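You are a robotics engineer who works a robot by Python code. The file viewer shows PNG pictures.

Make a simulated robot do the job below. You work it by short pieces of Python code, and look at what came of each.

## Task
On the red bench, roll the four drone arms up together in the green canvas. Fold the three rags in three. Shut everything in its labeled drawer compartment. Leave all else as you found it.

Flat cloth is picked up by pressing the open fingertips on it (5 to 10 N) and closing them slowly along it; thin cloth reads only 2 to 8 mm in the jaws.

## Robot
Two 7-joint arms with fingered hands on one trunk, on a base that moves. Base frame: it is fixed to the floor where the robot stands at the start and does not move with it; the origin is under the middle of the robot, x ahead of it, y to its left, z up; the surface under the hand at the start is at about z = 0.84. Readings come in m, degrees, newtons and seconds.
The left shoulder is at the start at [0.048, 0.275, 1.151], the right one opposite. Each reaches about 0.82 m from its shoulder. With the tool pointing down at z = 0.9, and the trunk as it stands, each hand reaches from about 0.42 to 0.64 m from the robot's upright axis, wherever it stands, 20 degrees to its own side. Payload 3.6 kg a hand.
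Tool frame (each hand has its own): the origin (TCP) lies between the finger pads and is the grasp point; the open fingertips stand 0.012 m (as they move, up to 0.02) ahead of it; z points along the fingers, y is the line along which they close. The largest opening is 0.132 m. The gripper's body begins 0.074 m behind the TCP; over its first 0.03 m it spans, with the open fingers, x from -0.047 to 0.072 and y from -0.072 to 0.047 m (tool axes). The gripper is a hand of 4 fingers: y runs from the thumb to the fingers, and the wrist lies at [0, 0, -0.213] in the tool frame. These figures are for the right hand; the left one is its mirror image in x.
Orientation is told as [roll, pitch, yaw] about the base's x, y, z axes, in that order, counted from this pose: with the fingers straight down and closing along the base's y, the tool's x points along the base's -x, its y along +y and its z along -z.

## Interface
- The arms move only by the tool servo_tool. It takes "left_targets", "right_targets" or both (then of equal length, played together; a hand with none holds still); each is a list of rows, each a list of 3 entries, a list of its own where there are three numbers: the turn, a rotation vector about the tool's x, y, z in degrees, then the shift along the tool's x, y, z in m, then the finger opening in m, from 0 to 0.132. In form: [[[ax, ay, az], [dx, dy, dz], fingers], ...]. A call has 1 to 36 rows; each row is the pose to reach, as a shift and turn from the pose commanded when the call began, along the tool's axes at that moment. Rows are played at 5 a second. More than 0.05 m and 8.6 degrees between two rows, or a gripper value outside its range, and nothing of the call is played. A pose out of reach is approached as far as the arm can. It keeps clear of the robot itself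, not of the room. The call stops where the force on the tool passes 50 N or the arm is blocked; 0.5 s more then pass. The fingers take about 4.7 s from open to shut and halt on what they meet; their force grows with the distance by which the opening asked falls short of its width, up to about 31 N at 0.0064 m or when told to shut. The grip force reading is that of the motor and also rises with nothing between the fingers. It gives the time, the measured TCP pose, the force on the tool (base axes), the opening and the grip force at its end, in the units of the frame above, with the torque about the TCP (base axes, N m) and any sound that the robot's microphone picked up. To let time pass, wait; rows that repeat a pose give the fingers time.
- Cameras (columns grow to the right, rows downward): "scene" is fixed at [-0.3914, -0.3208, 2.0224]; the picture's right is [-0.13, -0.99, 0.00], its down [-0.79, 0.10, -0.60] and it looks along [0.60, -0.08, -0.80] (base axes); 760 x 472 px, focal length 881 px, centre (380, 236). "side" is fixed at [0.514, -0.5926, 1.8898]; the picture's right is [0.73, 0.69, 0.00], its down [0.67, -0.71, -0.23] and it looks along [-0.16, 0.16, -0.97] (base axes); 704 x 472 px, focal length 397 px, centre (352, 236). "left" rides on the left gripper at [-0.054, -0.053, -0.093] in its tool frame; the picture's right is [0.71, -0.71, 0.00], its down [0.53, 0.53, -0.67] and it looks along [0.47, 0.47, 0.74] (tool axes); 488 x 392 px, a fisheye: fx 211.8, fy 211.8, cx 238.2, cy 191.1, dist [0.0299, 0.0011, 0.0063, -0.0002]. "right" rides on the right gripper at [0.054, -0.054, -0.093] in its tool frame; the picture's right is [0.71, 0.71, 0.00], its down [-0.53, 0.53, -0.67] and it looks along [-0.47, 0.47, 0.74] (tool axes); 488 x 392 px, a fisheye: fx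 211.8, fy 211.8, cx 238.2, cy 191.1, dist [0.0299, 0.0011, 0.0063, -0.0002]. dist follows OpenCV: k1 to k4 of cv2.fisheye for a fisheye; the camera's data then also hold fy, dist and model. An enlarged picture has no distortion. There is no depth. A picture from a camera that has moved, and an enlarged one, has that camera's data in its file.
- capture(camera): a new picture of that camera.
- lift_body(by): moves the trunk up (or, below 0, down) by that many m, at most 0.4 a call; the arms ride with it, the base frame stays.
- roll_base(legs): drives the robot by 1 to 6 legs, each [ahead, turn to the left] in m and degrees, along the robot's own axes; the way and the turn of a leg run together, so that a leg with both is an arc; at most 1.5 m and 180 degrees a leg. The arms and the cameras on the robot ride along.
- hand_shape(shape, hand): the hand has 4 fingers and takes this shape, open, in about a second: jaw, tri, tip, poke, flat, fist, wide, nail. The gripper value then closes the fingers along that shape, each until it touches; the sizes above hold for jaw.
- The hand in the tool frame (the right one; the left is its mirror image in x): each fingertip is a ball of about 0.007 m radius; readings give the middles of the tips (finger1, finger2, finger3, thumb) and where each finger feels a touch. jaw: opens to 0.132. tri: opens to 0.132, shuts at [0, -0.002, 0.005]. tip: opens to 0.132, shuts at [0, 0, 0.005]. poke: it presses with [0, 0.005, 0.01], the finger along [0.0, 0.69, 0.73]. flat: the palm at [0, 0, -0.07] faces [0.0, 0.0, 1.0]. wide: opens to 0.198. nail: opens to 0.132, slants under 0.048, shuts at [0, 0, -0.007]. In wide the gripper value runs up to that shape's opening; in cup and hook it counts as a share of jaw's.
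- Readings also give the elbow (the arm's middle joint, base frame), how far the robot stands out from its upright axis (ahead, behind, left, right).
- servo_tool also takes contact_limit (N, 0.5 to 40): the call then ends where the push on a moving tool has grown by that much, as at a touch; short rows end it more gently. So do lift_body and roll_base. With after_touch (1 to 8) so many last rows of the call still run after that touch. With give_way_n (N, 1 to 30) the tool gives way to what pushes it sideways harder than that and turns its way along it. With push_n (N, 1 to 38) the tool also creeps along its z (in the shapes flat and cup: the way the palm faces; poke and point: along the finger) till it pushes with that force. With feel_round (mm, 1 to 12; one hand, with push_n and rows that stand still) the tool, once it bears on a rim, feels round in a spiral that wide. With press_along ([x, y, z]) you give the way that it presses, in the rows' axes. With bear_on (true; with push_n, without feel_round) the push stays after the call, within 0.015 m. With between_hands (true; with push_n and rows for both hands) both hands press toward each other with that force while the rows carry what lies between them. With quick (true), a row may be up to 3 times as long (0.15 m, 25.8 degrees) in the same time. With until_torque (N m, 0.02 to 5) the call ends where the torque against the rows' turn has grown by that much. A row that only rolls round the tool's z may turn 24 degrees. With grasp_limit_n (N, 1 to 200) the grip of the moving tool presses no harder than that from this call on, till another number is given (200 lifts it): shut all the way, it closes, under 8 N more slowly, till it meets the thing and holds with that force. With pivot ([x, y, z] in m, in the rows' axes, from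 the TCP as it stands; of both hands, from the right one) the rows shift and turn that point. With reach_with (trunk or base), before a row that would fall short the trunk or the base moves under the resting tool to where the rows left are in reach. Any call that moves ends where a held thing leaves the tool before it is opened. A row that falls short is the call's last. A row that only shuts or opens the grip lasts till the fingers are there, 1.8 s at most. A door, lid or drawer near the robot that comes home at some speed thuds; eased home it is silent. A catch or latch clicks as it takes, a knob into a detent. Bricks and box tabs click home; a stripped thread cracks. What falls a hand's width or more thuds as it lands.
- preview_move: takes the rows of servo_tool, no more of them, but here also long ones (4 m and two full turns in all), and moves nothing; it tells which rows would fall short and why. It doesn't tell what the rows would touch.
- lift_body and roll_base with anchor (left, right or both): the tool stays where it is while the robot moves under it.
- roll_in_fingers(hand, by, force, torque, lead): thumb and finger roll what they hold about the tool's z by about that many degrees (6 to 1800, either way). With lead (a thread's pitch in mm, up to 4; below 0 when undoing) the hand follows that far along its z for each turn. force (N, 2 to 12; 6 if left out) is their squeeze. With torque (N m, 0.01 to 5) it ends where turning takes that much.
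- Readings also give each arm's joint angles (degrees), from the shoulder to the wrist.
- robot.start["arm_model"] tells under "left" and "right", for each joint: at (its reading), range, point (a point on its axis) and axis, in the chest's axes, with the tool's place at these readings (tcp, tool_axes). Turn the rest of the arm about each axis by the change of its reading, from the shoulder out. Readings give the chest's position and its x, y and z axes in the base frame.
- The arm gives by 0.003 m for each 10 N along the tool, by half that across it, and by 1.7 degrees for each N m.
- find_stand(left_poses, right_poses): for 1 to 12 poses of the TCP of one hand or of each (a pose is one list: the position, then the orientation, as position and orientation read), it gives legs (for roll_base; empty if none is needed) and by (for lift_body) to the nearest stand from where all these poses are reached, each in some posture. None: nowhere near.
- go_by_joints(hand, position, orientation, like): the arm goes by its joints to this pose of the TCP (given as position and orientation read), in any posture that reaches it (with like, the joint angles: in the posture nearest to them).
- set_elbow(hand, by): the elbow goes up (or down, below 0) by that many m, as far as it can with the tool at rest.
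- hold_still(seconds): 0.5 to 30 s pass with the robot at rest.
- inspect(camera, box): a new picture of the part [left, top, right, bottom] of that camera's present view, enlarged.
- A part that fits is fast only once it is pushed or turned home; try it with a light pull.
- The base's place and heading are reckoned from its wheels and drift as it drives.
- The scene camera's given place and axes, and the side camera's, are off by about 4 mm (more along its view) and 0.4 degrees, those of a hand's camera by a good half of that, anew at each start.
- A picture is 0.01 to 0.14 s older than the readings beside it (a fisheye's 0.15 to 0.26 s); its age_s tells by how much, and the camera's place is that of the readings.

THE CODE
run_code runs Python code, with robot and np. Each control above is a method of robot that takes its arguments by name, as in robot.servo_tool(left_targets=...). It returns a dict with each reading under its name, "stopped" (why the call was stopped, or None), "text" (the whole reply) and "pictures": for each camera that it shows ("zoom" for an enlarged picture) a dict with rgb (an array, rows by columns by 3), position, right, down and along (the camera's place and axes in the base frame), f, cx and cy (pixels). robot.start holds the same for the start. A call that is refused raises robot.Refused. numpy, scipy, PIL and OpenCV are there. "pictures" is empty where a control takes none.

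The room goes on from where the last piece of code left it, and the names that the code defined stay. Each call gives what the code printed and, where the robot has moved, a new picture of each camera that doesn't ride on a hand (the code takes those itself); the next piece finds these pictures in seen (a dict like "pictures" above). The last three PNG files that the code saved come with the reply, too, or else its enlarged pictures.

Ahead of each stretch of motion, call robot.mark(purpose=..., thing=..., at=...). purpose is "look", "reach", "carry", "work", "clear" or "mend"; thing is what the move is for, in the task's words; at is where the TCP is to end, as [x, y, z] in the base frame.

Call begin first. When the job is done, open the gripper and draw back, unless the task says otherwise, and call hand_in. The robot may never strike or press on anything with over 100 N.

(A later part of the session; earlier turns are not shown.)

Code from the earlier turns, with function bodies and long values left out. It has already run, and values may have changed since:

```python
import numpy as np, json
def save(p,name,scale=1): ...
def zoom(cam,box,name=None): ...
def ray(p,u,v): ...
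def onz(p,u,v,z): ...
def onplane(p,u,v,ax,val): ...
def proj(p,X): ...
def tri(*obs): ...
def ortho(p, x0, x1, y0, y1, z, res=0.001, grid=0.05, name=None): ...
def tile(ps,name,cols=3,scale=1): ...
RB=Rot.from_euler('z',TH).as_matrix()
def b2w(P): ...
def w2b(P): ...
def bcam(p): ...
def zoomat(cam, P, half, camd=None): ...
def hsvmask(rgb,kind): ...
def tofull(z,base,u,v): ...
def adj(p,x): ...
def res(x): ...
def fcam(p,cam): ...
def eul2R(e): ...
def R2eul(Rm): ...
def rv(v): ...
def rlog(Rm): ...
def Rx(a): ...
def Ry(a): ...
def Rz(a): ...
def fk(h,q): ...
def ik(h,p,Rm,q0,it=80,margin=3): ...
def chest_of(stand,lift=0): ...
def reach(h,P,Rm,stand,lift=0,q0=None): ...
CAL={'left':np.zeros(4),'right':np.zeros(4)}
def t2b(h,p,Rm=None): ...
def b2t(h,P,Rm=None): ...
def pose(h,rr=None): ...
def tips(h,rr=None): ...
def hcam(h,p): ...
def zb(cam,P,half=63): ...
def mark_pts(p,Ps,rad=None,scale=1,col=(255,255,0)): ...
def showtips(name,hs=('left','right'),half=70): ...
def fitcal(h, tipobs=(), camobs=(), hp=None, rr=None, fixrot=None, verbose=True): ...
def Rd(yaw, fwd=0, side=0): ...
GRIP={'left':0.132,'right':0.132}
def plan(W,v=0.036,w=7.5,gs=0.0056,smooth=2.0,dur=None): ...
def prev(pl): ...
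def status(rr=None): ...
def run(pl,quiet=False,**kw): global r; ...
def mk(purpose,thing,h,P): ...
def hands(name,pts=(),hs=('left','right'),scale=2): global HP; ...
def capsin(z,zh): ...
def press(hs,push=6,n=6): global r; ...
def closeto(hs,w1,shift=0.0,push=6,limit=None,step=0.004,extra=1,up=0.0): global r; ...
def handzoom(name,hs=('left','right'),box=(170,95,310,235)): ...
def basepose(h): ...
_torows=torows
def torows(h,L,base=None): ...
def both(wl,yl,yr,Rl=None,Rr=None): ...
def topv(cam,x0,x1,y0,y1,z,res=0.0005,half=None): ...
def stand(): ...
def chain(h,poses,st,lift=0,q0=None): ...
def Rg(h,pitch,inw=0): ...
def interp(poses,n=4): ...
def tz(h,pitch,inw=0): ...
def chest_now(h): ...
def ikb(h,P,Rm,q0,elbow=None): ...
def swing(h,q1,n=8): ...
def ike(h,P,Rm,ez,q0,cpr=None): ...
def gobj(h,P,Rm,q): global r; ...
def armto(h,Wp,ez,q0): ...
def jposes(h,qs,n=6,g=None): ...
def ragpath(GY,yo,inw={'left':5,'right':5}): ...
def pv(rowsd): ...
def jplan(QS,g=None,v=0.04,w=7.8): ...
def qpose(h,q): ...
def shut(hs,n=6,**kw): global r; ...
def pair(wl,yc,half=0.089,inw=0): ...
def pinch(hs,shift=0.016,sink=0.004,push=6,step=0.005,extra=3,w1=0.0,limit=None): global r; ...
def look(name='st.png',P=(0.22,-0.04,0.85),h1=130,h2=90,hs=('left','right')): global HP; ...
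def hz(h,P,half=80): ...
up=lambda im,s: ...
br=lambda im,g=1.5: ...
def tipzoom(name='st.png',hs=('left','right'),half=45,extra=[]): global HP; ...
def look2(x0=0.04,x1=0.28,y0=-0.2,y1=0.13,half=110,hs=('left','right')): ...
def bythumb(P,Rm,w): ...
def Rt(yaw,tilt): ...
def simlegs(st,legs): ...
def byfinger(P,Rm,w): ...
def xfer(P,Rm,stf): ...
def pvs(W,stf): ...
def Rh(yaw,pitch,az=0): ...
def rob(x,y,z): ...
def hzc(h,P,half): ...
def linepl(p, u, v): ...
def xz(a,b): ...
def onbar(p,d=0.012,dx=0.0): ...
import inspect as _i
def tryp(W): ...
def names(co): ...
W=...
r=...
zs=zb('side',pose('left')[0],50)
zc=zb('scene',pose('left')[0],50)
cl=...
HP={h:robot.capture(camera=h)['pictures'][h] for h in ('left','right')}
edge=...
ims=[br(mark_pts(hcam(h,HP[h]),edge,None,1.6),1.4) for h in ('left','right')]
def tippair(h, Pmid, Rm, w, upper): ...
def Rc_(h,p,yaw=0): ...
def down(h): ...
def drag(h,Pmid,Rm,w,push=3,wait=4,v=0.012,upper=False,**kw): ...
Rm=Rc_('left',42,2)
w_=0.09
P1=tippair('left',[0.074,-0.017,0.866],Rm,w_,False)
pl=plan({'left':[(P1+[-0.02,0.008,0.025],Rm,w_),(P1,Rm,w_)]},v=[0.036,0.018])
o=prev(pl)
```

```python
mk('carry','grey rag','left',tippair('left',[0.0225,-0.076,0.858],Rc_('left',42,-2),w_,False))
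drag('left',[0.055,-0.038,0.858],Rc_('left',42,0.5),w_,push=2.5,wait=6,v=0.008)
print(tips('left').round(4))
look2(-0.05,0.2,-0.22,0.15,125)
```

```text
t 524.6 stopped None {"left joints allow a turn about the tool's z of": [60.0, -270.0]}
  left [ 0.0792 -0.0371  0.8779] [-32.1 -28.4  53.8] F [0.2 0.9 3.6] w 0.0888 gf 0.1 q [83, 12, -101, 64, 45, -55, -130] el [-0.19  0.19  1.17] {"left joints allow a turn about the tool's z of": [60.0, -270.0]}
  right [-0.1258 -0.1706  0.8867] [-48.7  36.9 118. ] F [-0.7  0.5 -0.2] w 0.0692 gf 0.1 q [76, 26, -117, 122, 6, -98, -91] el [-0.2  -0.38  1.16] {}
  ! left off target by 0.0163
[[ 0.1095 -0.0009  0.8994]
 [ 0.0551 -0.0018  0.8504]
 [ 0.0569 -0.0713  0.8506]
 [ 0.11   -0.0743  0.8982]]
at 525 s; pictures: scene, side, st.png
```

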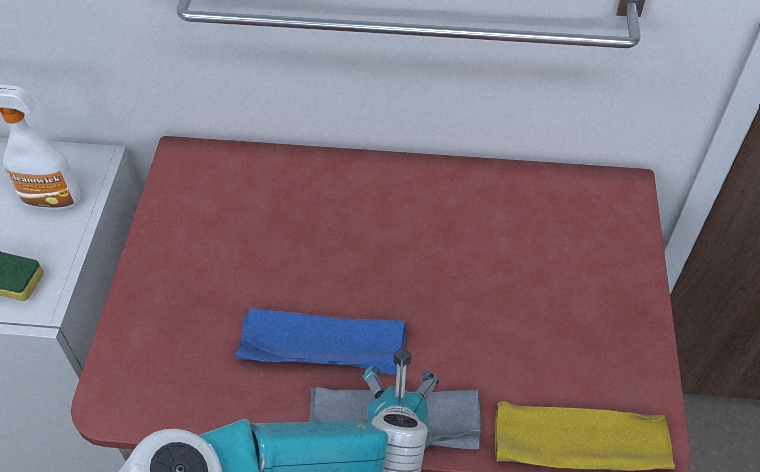

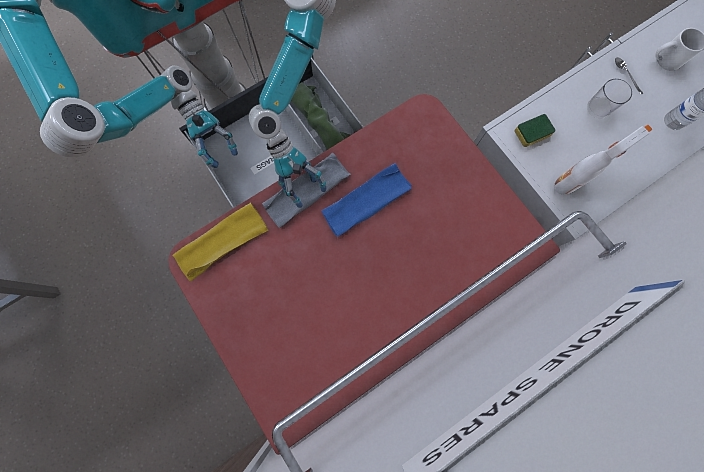

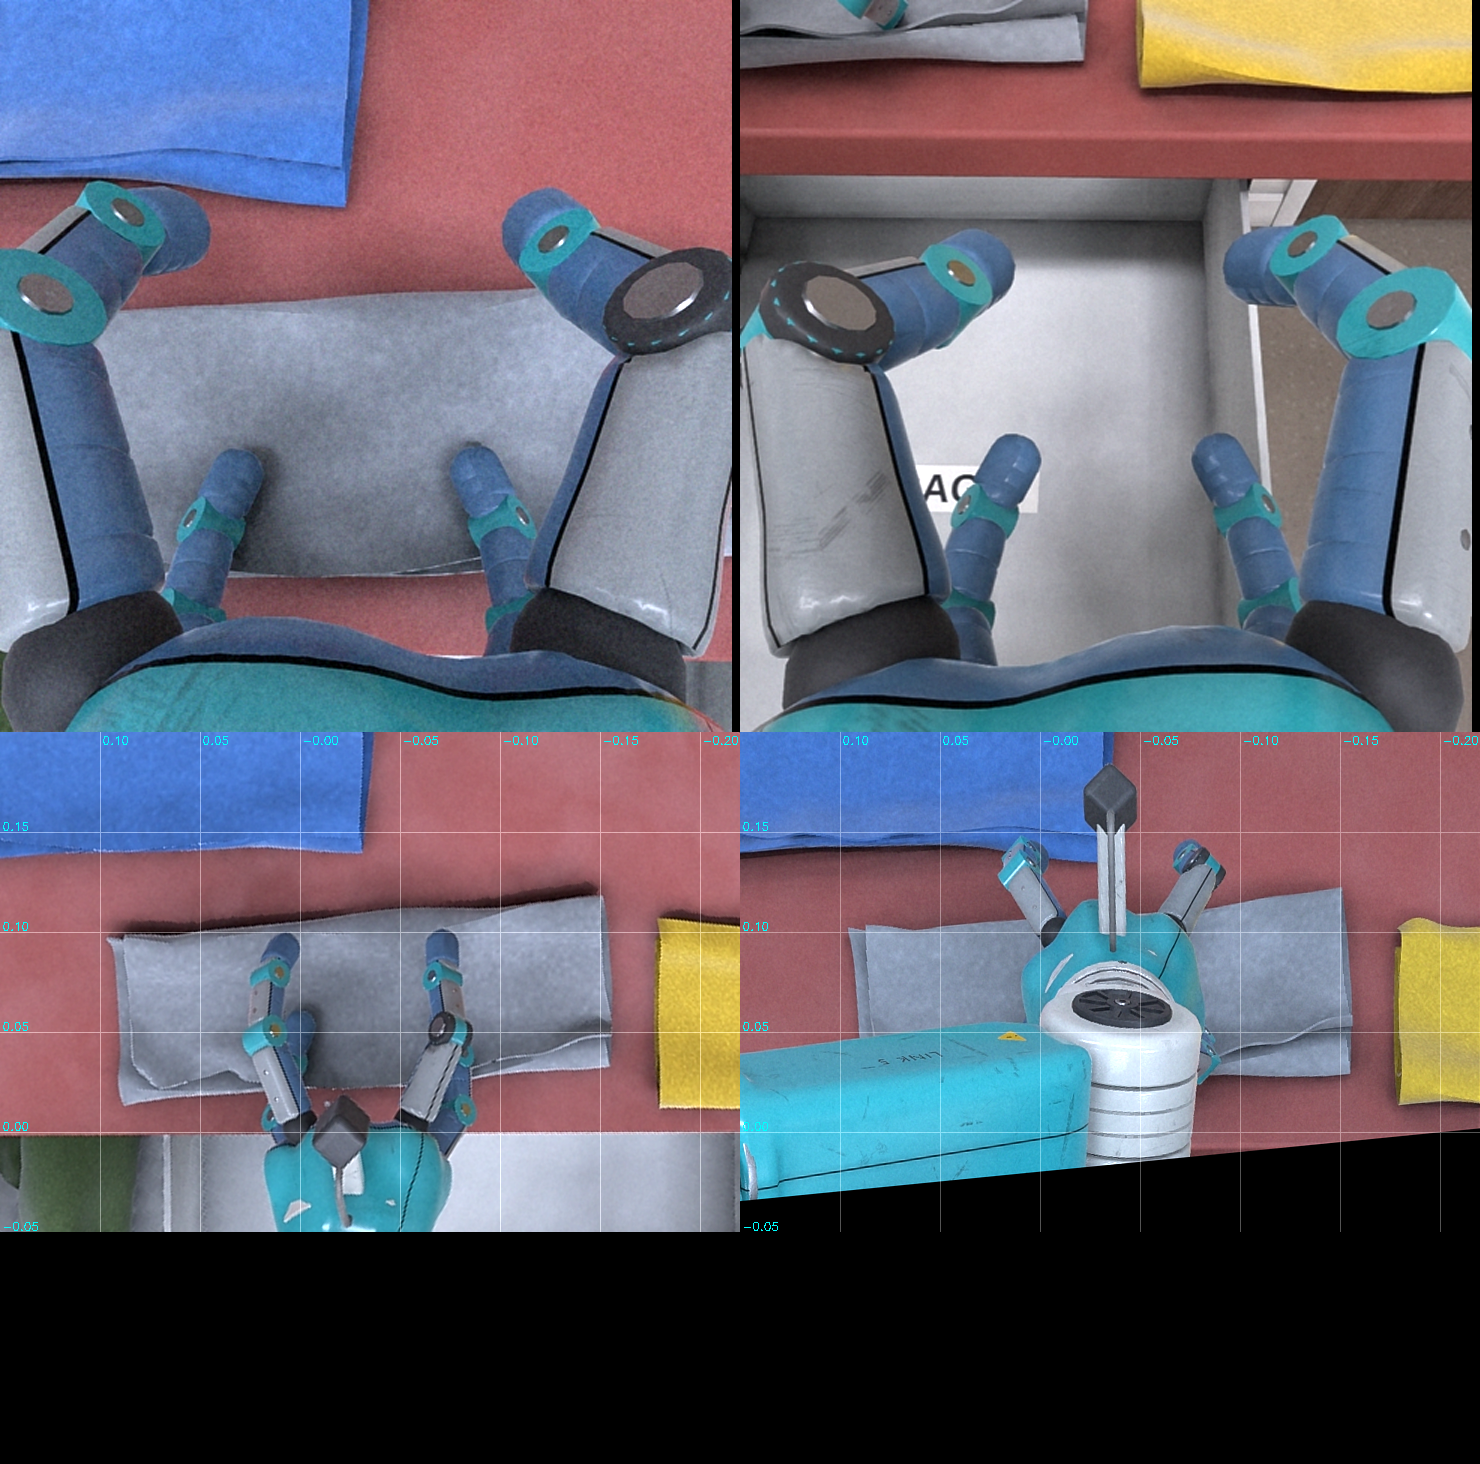

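```python
drag('left',[0.015,-0.0525,0.851],Rc_('left',42,-4.2),w_,push=2.5,wait=0,v=0.010)
print(tips('left').round(4))
look2(-0.07,0.18,-0.22,0.15,125)
```

```text
t 526.2 stopped None {"left joints allow a turn about the tool's z of": [70.0, -240.0]}
  left [ 0.0383 -0.0547  0.8794] [-32.8 -28.3  49.3] F [0.6 0.4 3.4] w 0.0903 gf 0.1 q [84, 15, -102, 76, 40, -58, -124] el [-0.18  0.2   1.18] {"left joints allow a turn about the tool's z of": [70.0, -240.0]}
  right [-0.1258 -0.1706  0.8868] [-48.7  36.9 118. ] F [-0.7  0.1 -0.4] w 0.0692 gf 0.0 q [76, 26, -117, 122, 6, -98, -91] el [-0.2  -0.38  1.16] {}
[[ 0.0715 -0.021   0.9008]
 [ 0.0165 -0.0164  0.8505]
 [ 0.012  -0.0903  0.8512]
 [ 0.0657 -0.0942  0.9002]]
at 526 s; pictures: scene, side, st.png
```

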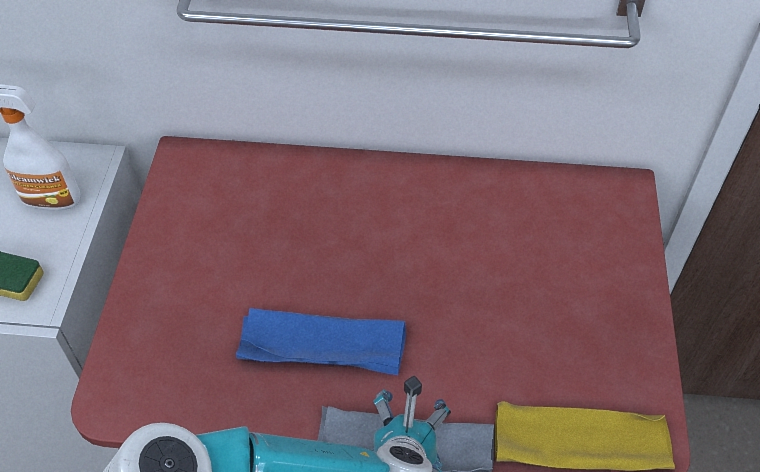

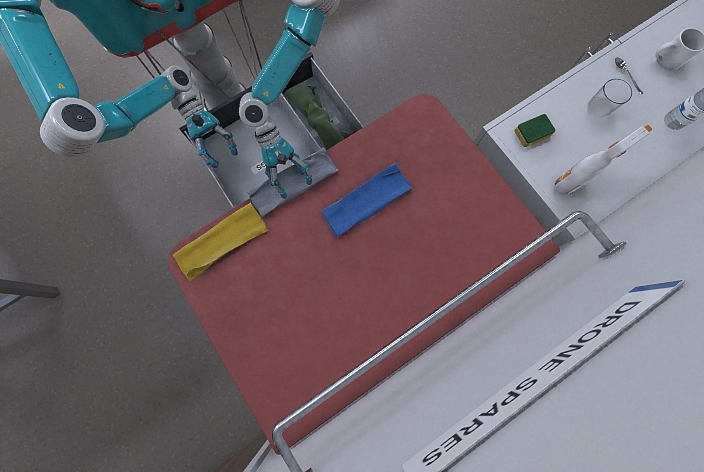

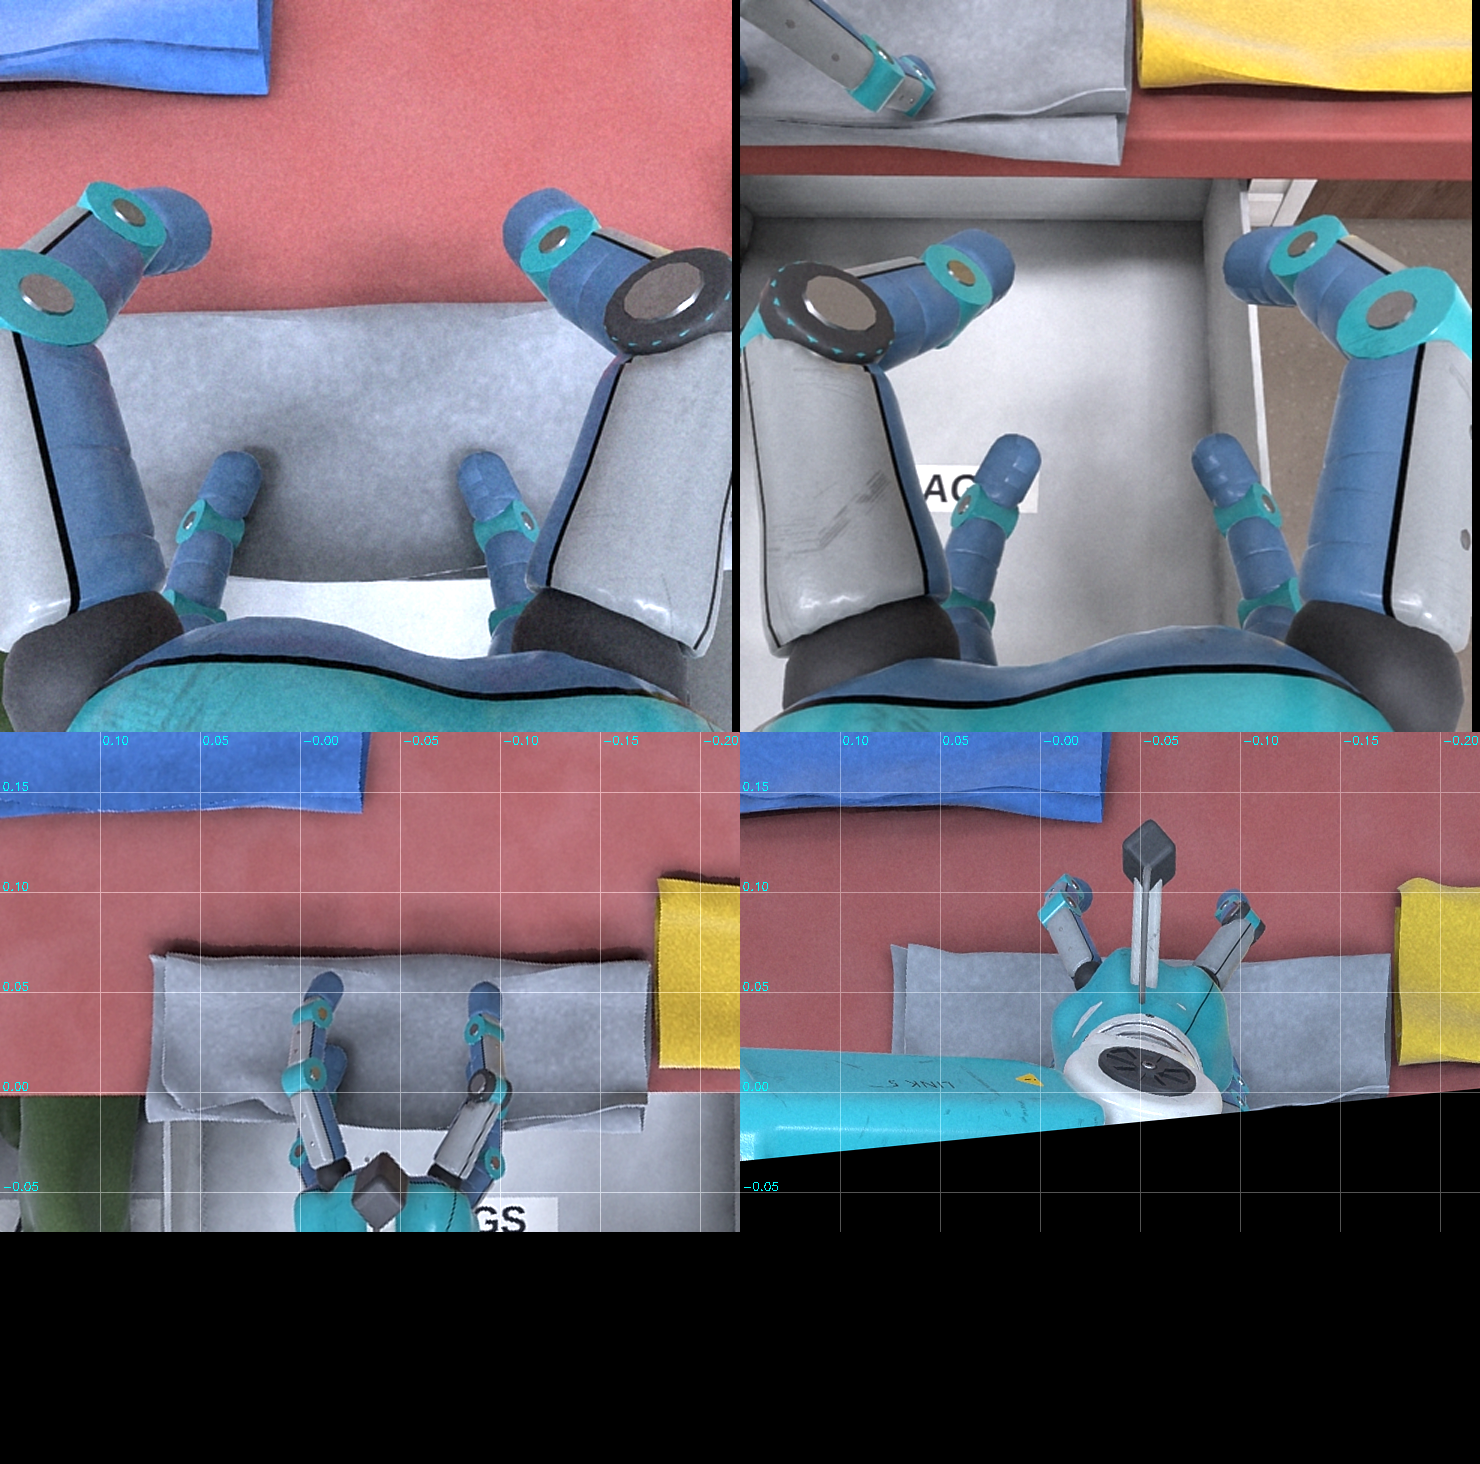

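```python
w_=0.09
def LT(h,x,y,z,p,w=0.09,yaw=0): Rm=Rc_(h,p,yaw); return (tippair(h,[x,y,z],Rm,w,False),Rm,w)
def UT(h,x,y,z,p,w=0.09,yaw=0): Rm=Rc_(h,p,yaw); return (tippair(h,[x,y,z],Rm,w,True),Rm,w)
yl,yr=0.008,-0.125
W={'left':[LT('left',0.010,-0.048,0.869,44,yaw=-3),LT('left',-0.040,-0.005,0.864,57),LT('left',-0.048,yl,0.816,68),UT('left',0.000,yl,0.871,70),UT('left',0.024,yl,0.864,70)],
   'right':[LT('right',-0.125,-0.168,0.852,60,0.074),LT('right',-0.085,-0.150,0.835,65,0.086),LT('right',-0.055,-0.13,0.812,69),UT('right',0.000,yr,0.871,70),UT('right',0.024,yr,0.864,70)]}
pl=plan(W,v=[0.015,0.03,0.03,0.02,0.014],smooth=1.5); o=prev(pl)
for k in range(len(pl['left'])):
    out=[]
    for h in ('left','right'):
        P,Rm,g=pl[h][k]; out.append((P-tippair(h,[0,0,0],Rm,g,False)).round(3).tolist()); out.append((P-tippair(h,[0,0,0],Rm,g,True)).round(3).tolist())
    print(out)
if 'every row is in reach' in o['text']:
    mk('reach','grey rag','left',W['left'][-1][0]); run(pl)
    print(tips('left').round(4),tips('right').round(4))
    look2(-0.07,0.18,-0.22,0.15,125)
```

```text
11 rows: every row is in reach
left fingertips at the last pose, as now bent (base frame): [[0.135, -0.34, 0.864], [0.11, -0.334, 0.795], [0.093, -0.405, 0.795], [0.118, -0.411, 0.864]]
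right fingertips at the last pose, as now bent (base frame): [[0.085, -0.531, 0.85], [0.066, -0.526, 0.795], [0.079, -0.469, 0.795], [0.098, -0.473, 0.85]]
[[0.014, -0.052, 0.855], [0.068, -0.056, 0.904], [-0.134, -0.17, 0.856], [-0.102, -0.17, 0.909]]
[[0.009, -0.048, 0.864], [0.062, -0.051, 0.915], [-0.127, -0.168, 0.852], [-0.095, -0.168, 0.907]]
[[-0.004, -0.036, 0.867], [0.045, -0.038, 0.922], [-0.114, -0.163, 0.846], [-0.082, -0.163, 0.905]]
[[-0.024, -0.019, 0.865], [0.021, -0.02, 0.924], [-0.099, -0.156, 0.84], [-0.067, -0.156, 0.902]]
[[-0.039, -0.005, 0.856], [0.0, -0.005, 0.919], [-0.083, -0.148, 0.832], [-0.053, -0.148, 0.897]]
[[-0.045, 0.003, 0.833], [-0.013, 0.003, 0.9], [-0.066, -0.137, 0.82], [-0.038, -0.137, 0.888]]
[[-0.042, 0.007, 0.814], [-0.014, 0.007, 0.883], [-0.049, -0.13, 0.81], [-0.022, -0.13, 0.879]]
[[-0.03, 0.008, 0.805], [-0.004, 0.008, 0.874], [-0.031, -0.126, 0.804], [-0.006, -0.126, 0.873]]
[[-0.017, 0.008, 0.799], [0.008, 0.008, 0.869], [-0.017, -0.125, 0.799], [0.008, -0.125, 0.869]]
[[-0.006, 0.008, 0.796], [0.02, 0.008, 0.865], [-0.006, -0.125, 0.796], [0.02, -0.125, 0.865]]
[[-0.001, 0.008, 0.795], [0.024, 0.008, 0.864], [-0.001, -0.125, 0.795], [0.024, -0.125, 0.864]]
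t 528.9 stopped None {"left joints allow a turn about the tool's z of": [100.0, -320.0], "right joints allow a turn about the tool's z of": [320.0, -110.0]}
  left [0.0054 0.0081 0.8292] [-62.6 -41.4  71.1] F [-0.8  0.4 -2.2] w 0.0918 gf 0.1 q [72, 13, -117, 81, 0, -80, -92] el [-0.2   0.21  1.11] {"left joints allow a turn about the tool's z of": [100.0, -320.0]}
  right [ 0.0061 -0.1246  0.8317] [-62.8  41.7 108.8] F [-0.9  0.1 -0.6] w 0.0888 gf 0.0 q [71, 14, -118, 81, -2, -79, -91] el [-0.21 -0.32  1.12] {"right joints allow a turn about the tool's z of": [320.0, -110.0]}
[[ 0.0225  0.0443  0.8623]
 [-0.0031  0.0446  0.7921]
 [-0.0024 -0.0294  0.7933]
 [ 0.0227 -0.0291  0.8617]] [[ 0.0227 -0.1608  0.8637]
 [ 0.     -0.1616  0.7958]
 [-0.0016 -0.0872  0.7956]
 [ 0.0237 -0.0879  0.8636]]
at 529 s; pictures: scene, side, st.png
```

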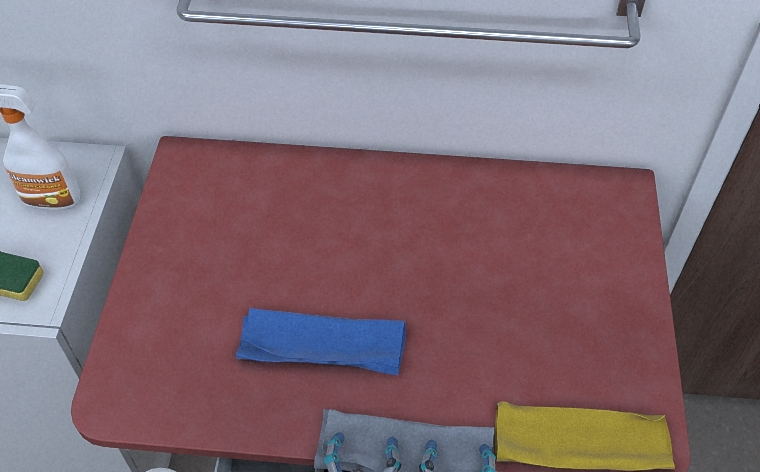

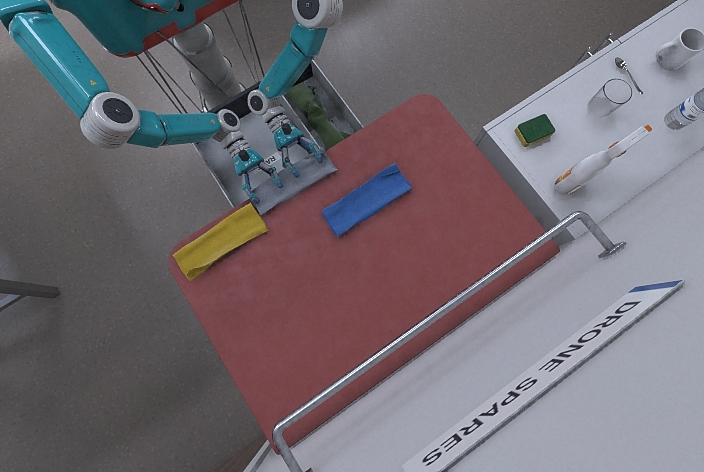

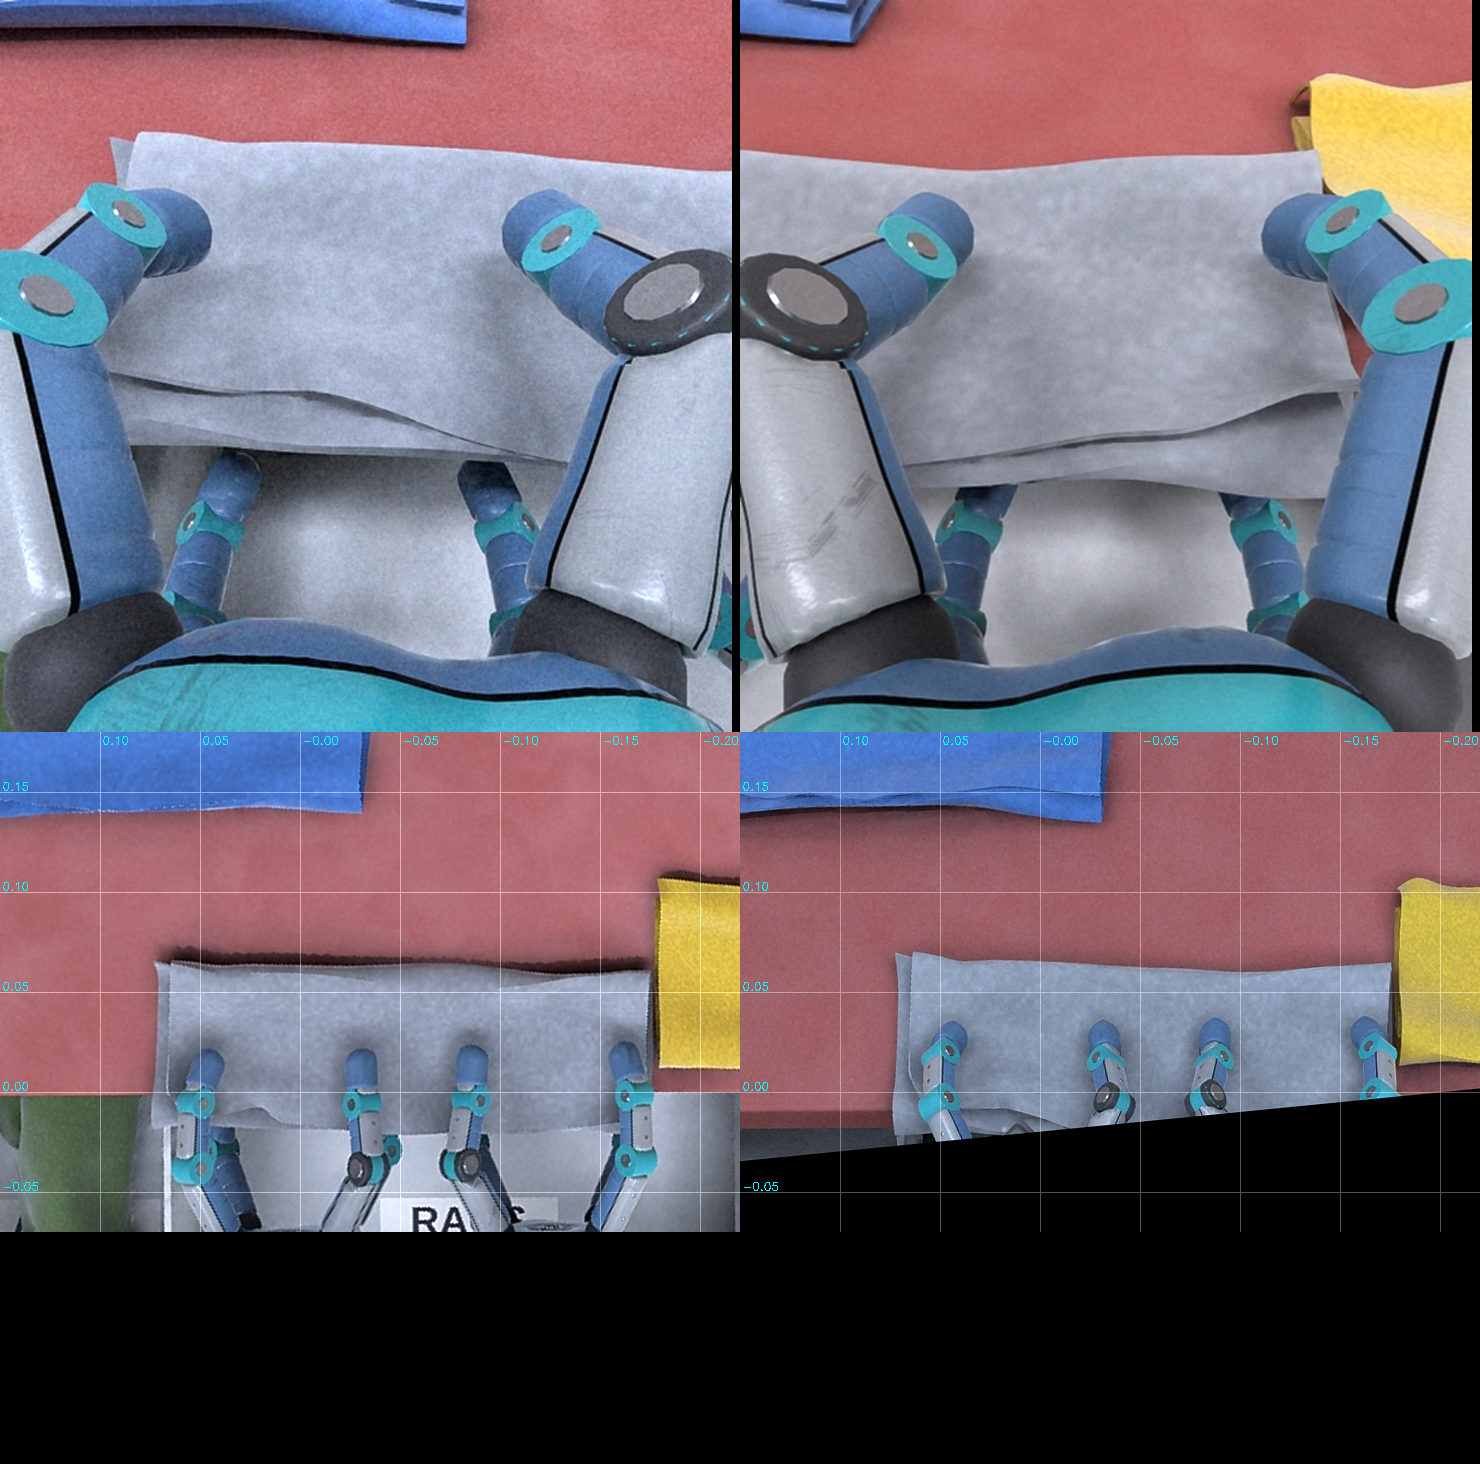

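```python
F0={h:np.array(r[h+'_wrist_force'])@RB for h in ('left','right')}
mk('work','grey rag','left',pose('left')[0]+[-0.021,0,-0.011])
pl=plan({'left':[(pose('left')[0]+[0,0,-0.0105],None,None)],'right':[(pose('right')[0]+[0,0,-0.012],None,None)]},v=0.004,smooth=1)
run(pl,contact_limit=3)
print(tips('left').round(4),tips('right').round(4),{h:(np.array(r[h+'_wrist_force'])@RB-F0[h]).round(1) for h in F0})
look2(-0.07,0.18,-0.22,0.15,125)
```

```text
t 530.3 stopped None {"left joints allow a turn about the tool's z of": [100.0, -320.0], "right joints allow a turn about the tool's z of": [330.0, -100.0]}
  left [0.005  0.008  0.8192] [-62.6 -41.4  71.1] F [-1.3  0.1 -2.3] w 0.0918 gf 0.1 q [70, 12, -117, 79, -1, -79, -91] el [-0.21  0.21  1.1 ] {"left joints allow a turn about the tool's z of": [100.0, -320.0]}
  right [ 0.006  -0.125   0.8198] [-62.9  41.8 108.8] F [-0.8  0.6  1.3] w 0.0892 gf 0.0 q [70, 12, -118, 79, -2, -78, -90] el [-0.21 -0.32  1.11] {"right joints allow a turn about the tool's z of": [330.0, -100.0]}
[[ 0.022   0.0441  0.8523]
 [-0.0036  0.0445  0.7821]
 [-0.0029 -0.0295  0.7833]
 [ 0.0222 -0.0293  0.8517]] [[ 0.0235 -0.1624  0.8536]
 [-0.     -0.162   0.7839]
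 [-0.0017 -0.0876  0.7836]
 [ 0.0235 -0.0882  0.8517]] {'left': array([-0.4, -0.3, -0.1]), 'right': array([0.2, 0.6, 1.9])}
at 530 s; pictures: scene, side, st.png
```

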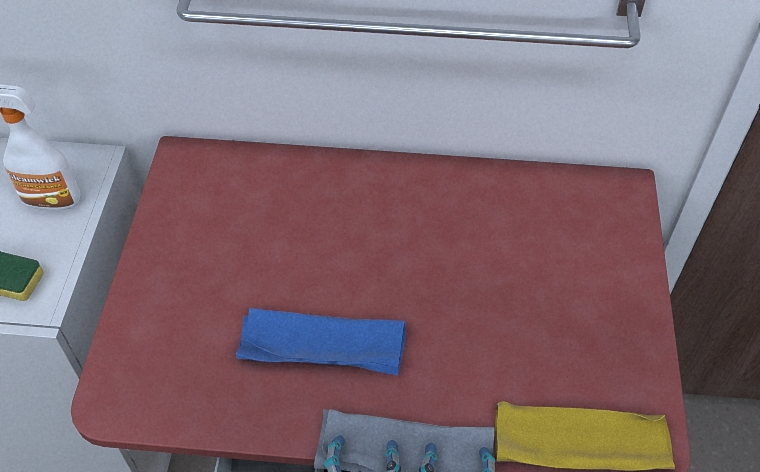

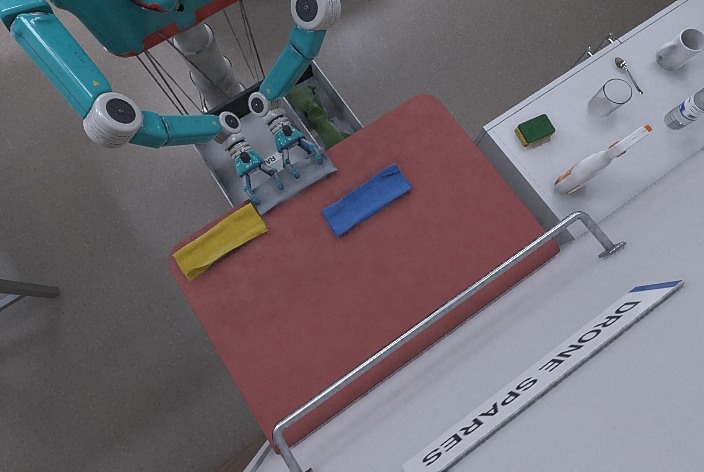

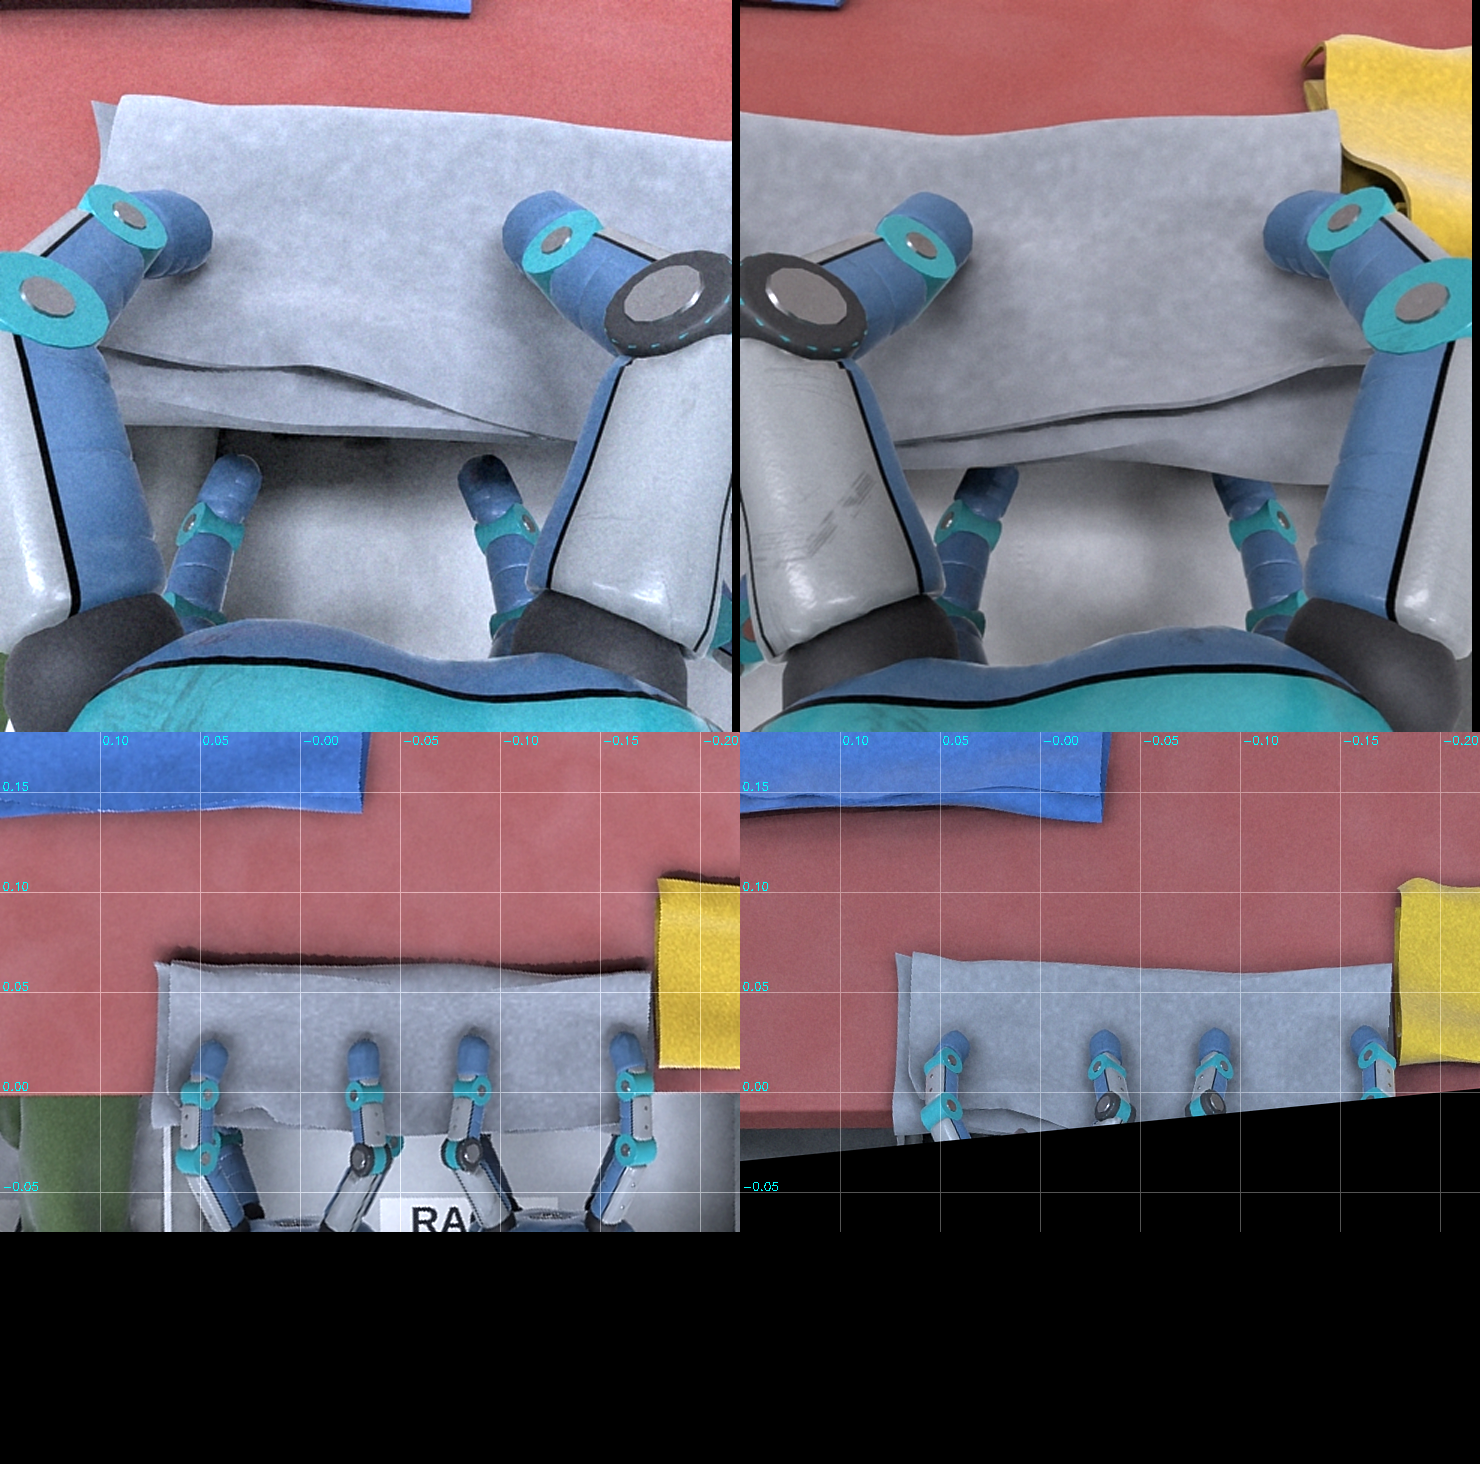

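```python
Pl_=pose('left')[0]; Pr_=pose('right')[0]
pl=plan({'left':[(Pl_+[0,0,-0.002],None,None),(Pl_+[-0.0185,0,-0.002],None,None)],'right':[(Pr_+[0,0,-0.0005],None,None),(Pr_+[-0.0185,0,-0.0005],None,None)]},v=[0.002,0.006],smooth=1)
run(pl)
print(tips('left').round(4),tips('right').round(4),{h:(np.array(r[h+'_wrist_force'])@RB-F0[h]).round(1) for h in F0})
look2(-0.07,0.18,-0.22,0.15,125)
```

```text
t 531.9 stopped None {"left joints allow a turn about the tool's z of": [100.0, -330.0], "right joints allow a turn about the tool's z of": [330.0, -110.0]}
  left [-0.0135  0.0081  0.817 ] [-62.6 -41.4  71.1] F [-1.1  0.6 -2.2] w 0.0918 gf 0.0 q [70, 12, -118, 82, -1, -83, -91] el [-0.21  0.21  1.1 ] {"left joints allow a turn about the tool's z of": [100.0, -330.0]}
  right [-0.0129 -0.1251  0.8202] [-62.9  41.8 108.8] F [0.3 0.4 2.4] w 0.091 gf 0.0 q [69, 13, -119, 82, -3, -82, -90] el [-0.21 -0.32  1.11] {"right joints allow a turn about the tool's z of": [330.0, -110.0]}
[[ 0.0036  0.0443  0.8501]
 [-0.022   0.0446  0.7799]
 [-0.0213 -0.0294  0.7811]
 [ 0.0038 -0.0291  0.8495]] [[ 0.0047 -0.1625  0.854 ]
 [-0.0189 -0.1621  0.7843]
 [-0.0206 -0.0877  0.784 ]
 [ 0.0046 -0.0883  0.8521]] {'left': array([-0.2,  0.2,  0. ]), 'right': array([1.3, 0.3, 3. ])}
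at 532 s; pictures: scene, side, st.png
```

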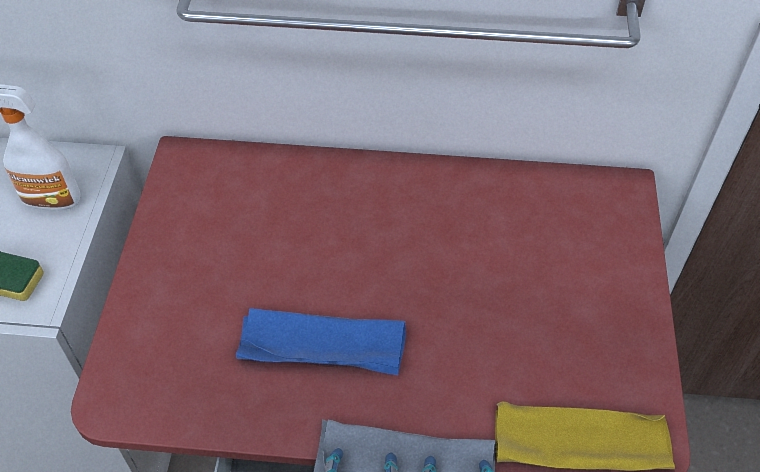

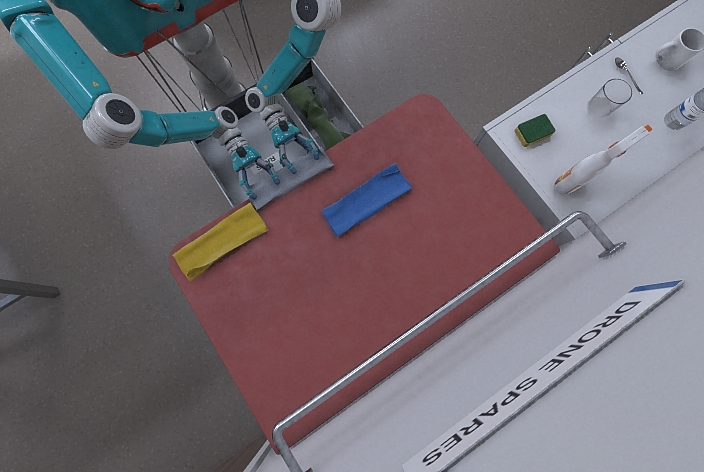

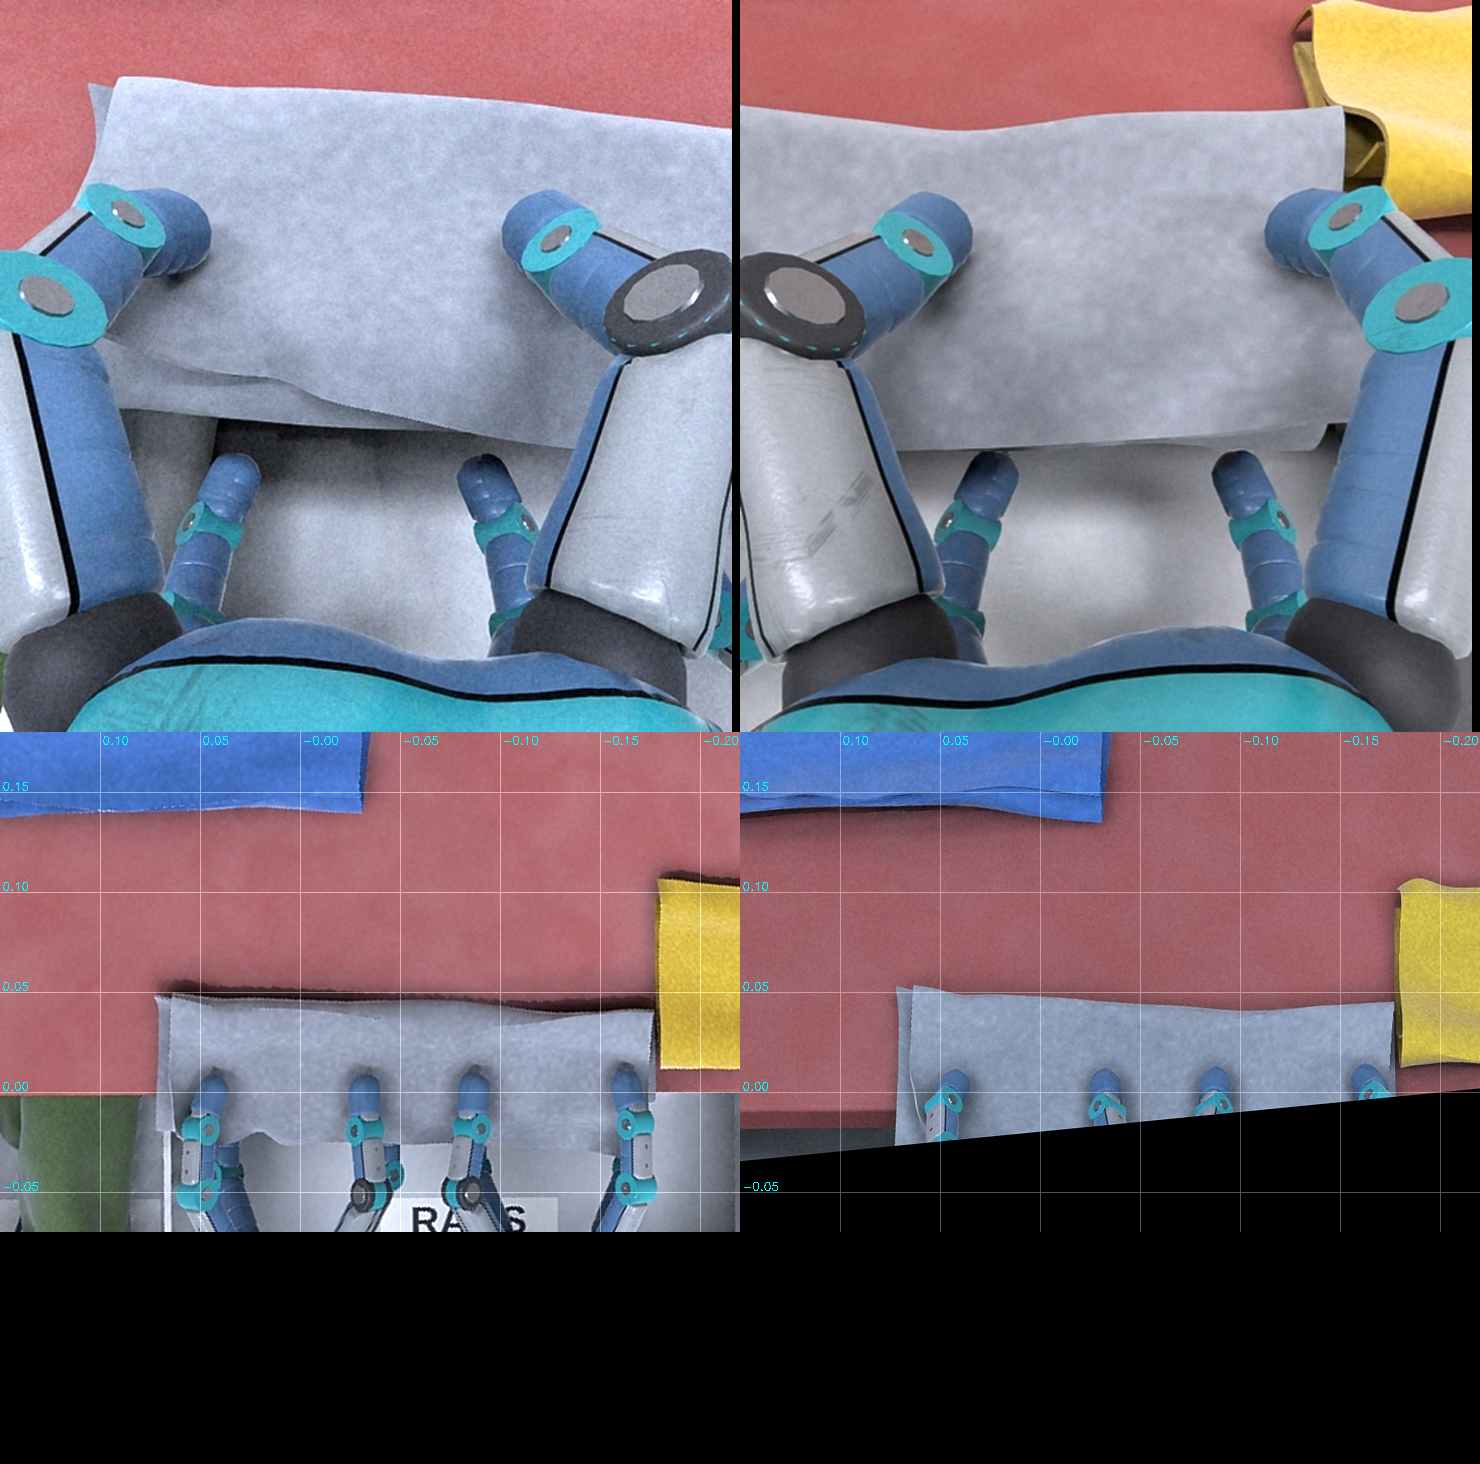

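```python
dzc={'left':-0.002,'right':0.002}
W={}
for h,y in (('left',yl),('right',yr)):
    W[h]=[LT(h,-0.019,y,0.800+dzc[h],70,0.088),LT(h,-0.0165,y,0.829+dzc[h],70,0.076),LT(h,-0.0155,y,0.833+dzc[h],70,0.05),LT(h,-0.0155,y,0.834+dzc[h],70,0.016)]
pl=plan(W,v=0.02,smooth=1); o=prev(pl)
if 'every row is in reach' in o['text']:
    mk('reach','grey rag','left',W['left'][-1][0]); run(pl,grasp_limit_n=8)
    print(tips('left').round(4),tips('right').round(4))
    look2(-0.07,0.18,-0.22,0.15,110)
```

```text
15 rows: every row is in reach
left fingertips at the last pose, as now bent (base frame): [[0.113, -0.335, 0.879], [0.088, -0.328, 0.81], [0.071, -0.4, 0.809], [0.096, -0.406, 0.878]]
right fingertips at the last pose, as now bent (base frame): [[0.063, -0.533, 0.872], [0.039, -0.527, 0.803], [0.055, -0.455, 0.803], [0.08, -0.461, 0.872]]
t 536.4 stopped None {"left joints allow a turn about the tool's z of": [90.0, -320.0], "right joints allow a turn about the tool's z of": [320.0, -100.0]}
  left [-0.0172  0.0078  0.8446] [-63.  -42.1  71.3] F [-1.2  0.  -1.4] w 0.0178 gf 7.4 q [73, 15, -116, 89, 0, -86, -93] el [-0.2   0.22  1.12] {"left joints allow a turn about the tool's z of": [90.0, -320.0]}
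  right [-0.0169 -0.1247  0.8471] [-62.7  41.6 109. ] F [-0.4  0.3  0.4] w 0.0189 gf 8.4 q [73, 15, -118, 89, -1, -85, -91] el [-0.2  -0.33  1.13] {"right joints allow a turn about the tool's z of": [320.0, -100.0]}
[[-1.290e-02  1.520e-02  8.507e-01]
 [-1.750e-02  1.390e-02  8.370e-01]
 [-1.800e-02  1.100e-03  8.370e-01]
 [-1.230e-02  4.000e-04  8.513e-01]] [[-0.0123 -0.1328  0.8541]
 [-0.016  -0.1319  0.8396]
 [-0.0178 -0.1178  0.8396]
 [-0.0116 -0.1173  0.8538]]
at 537 s; pictures: scene, side, st.png
```

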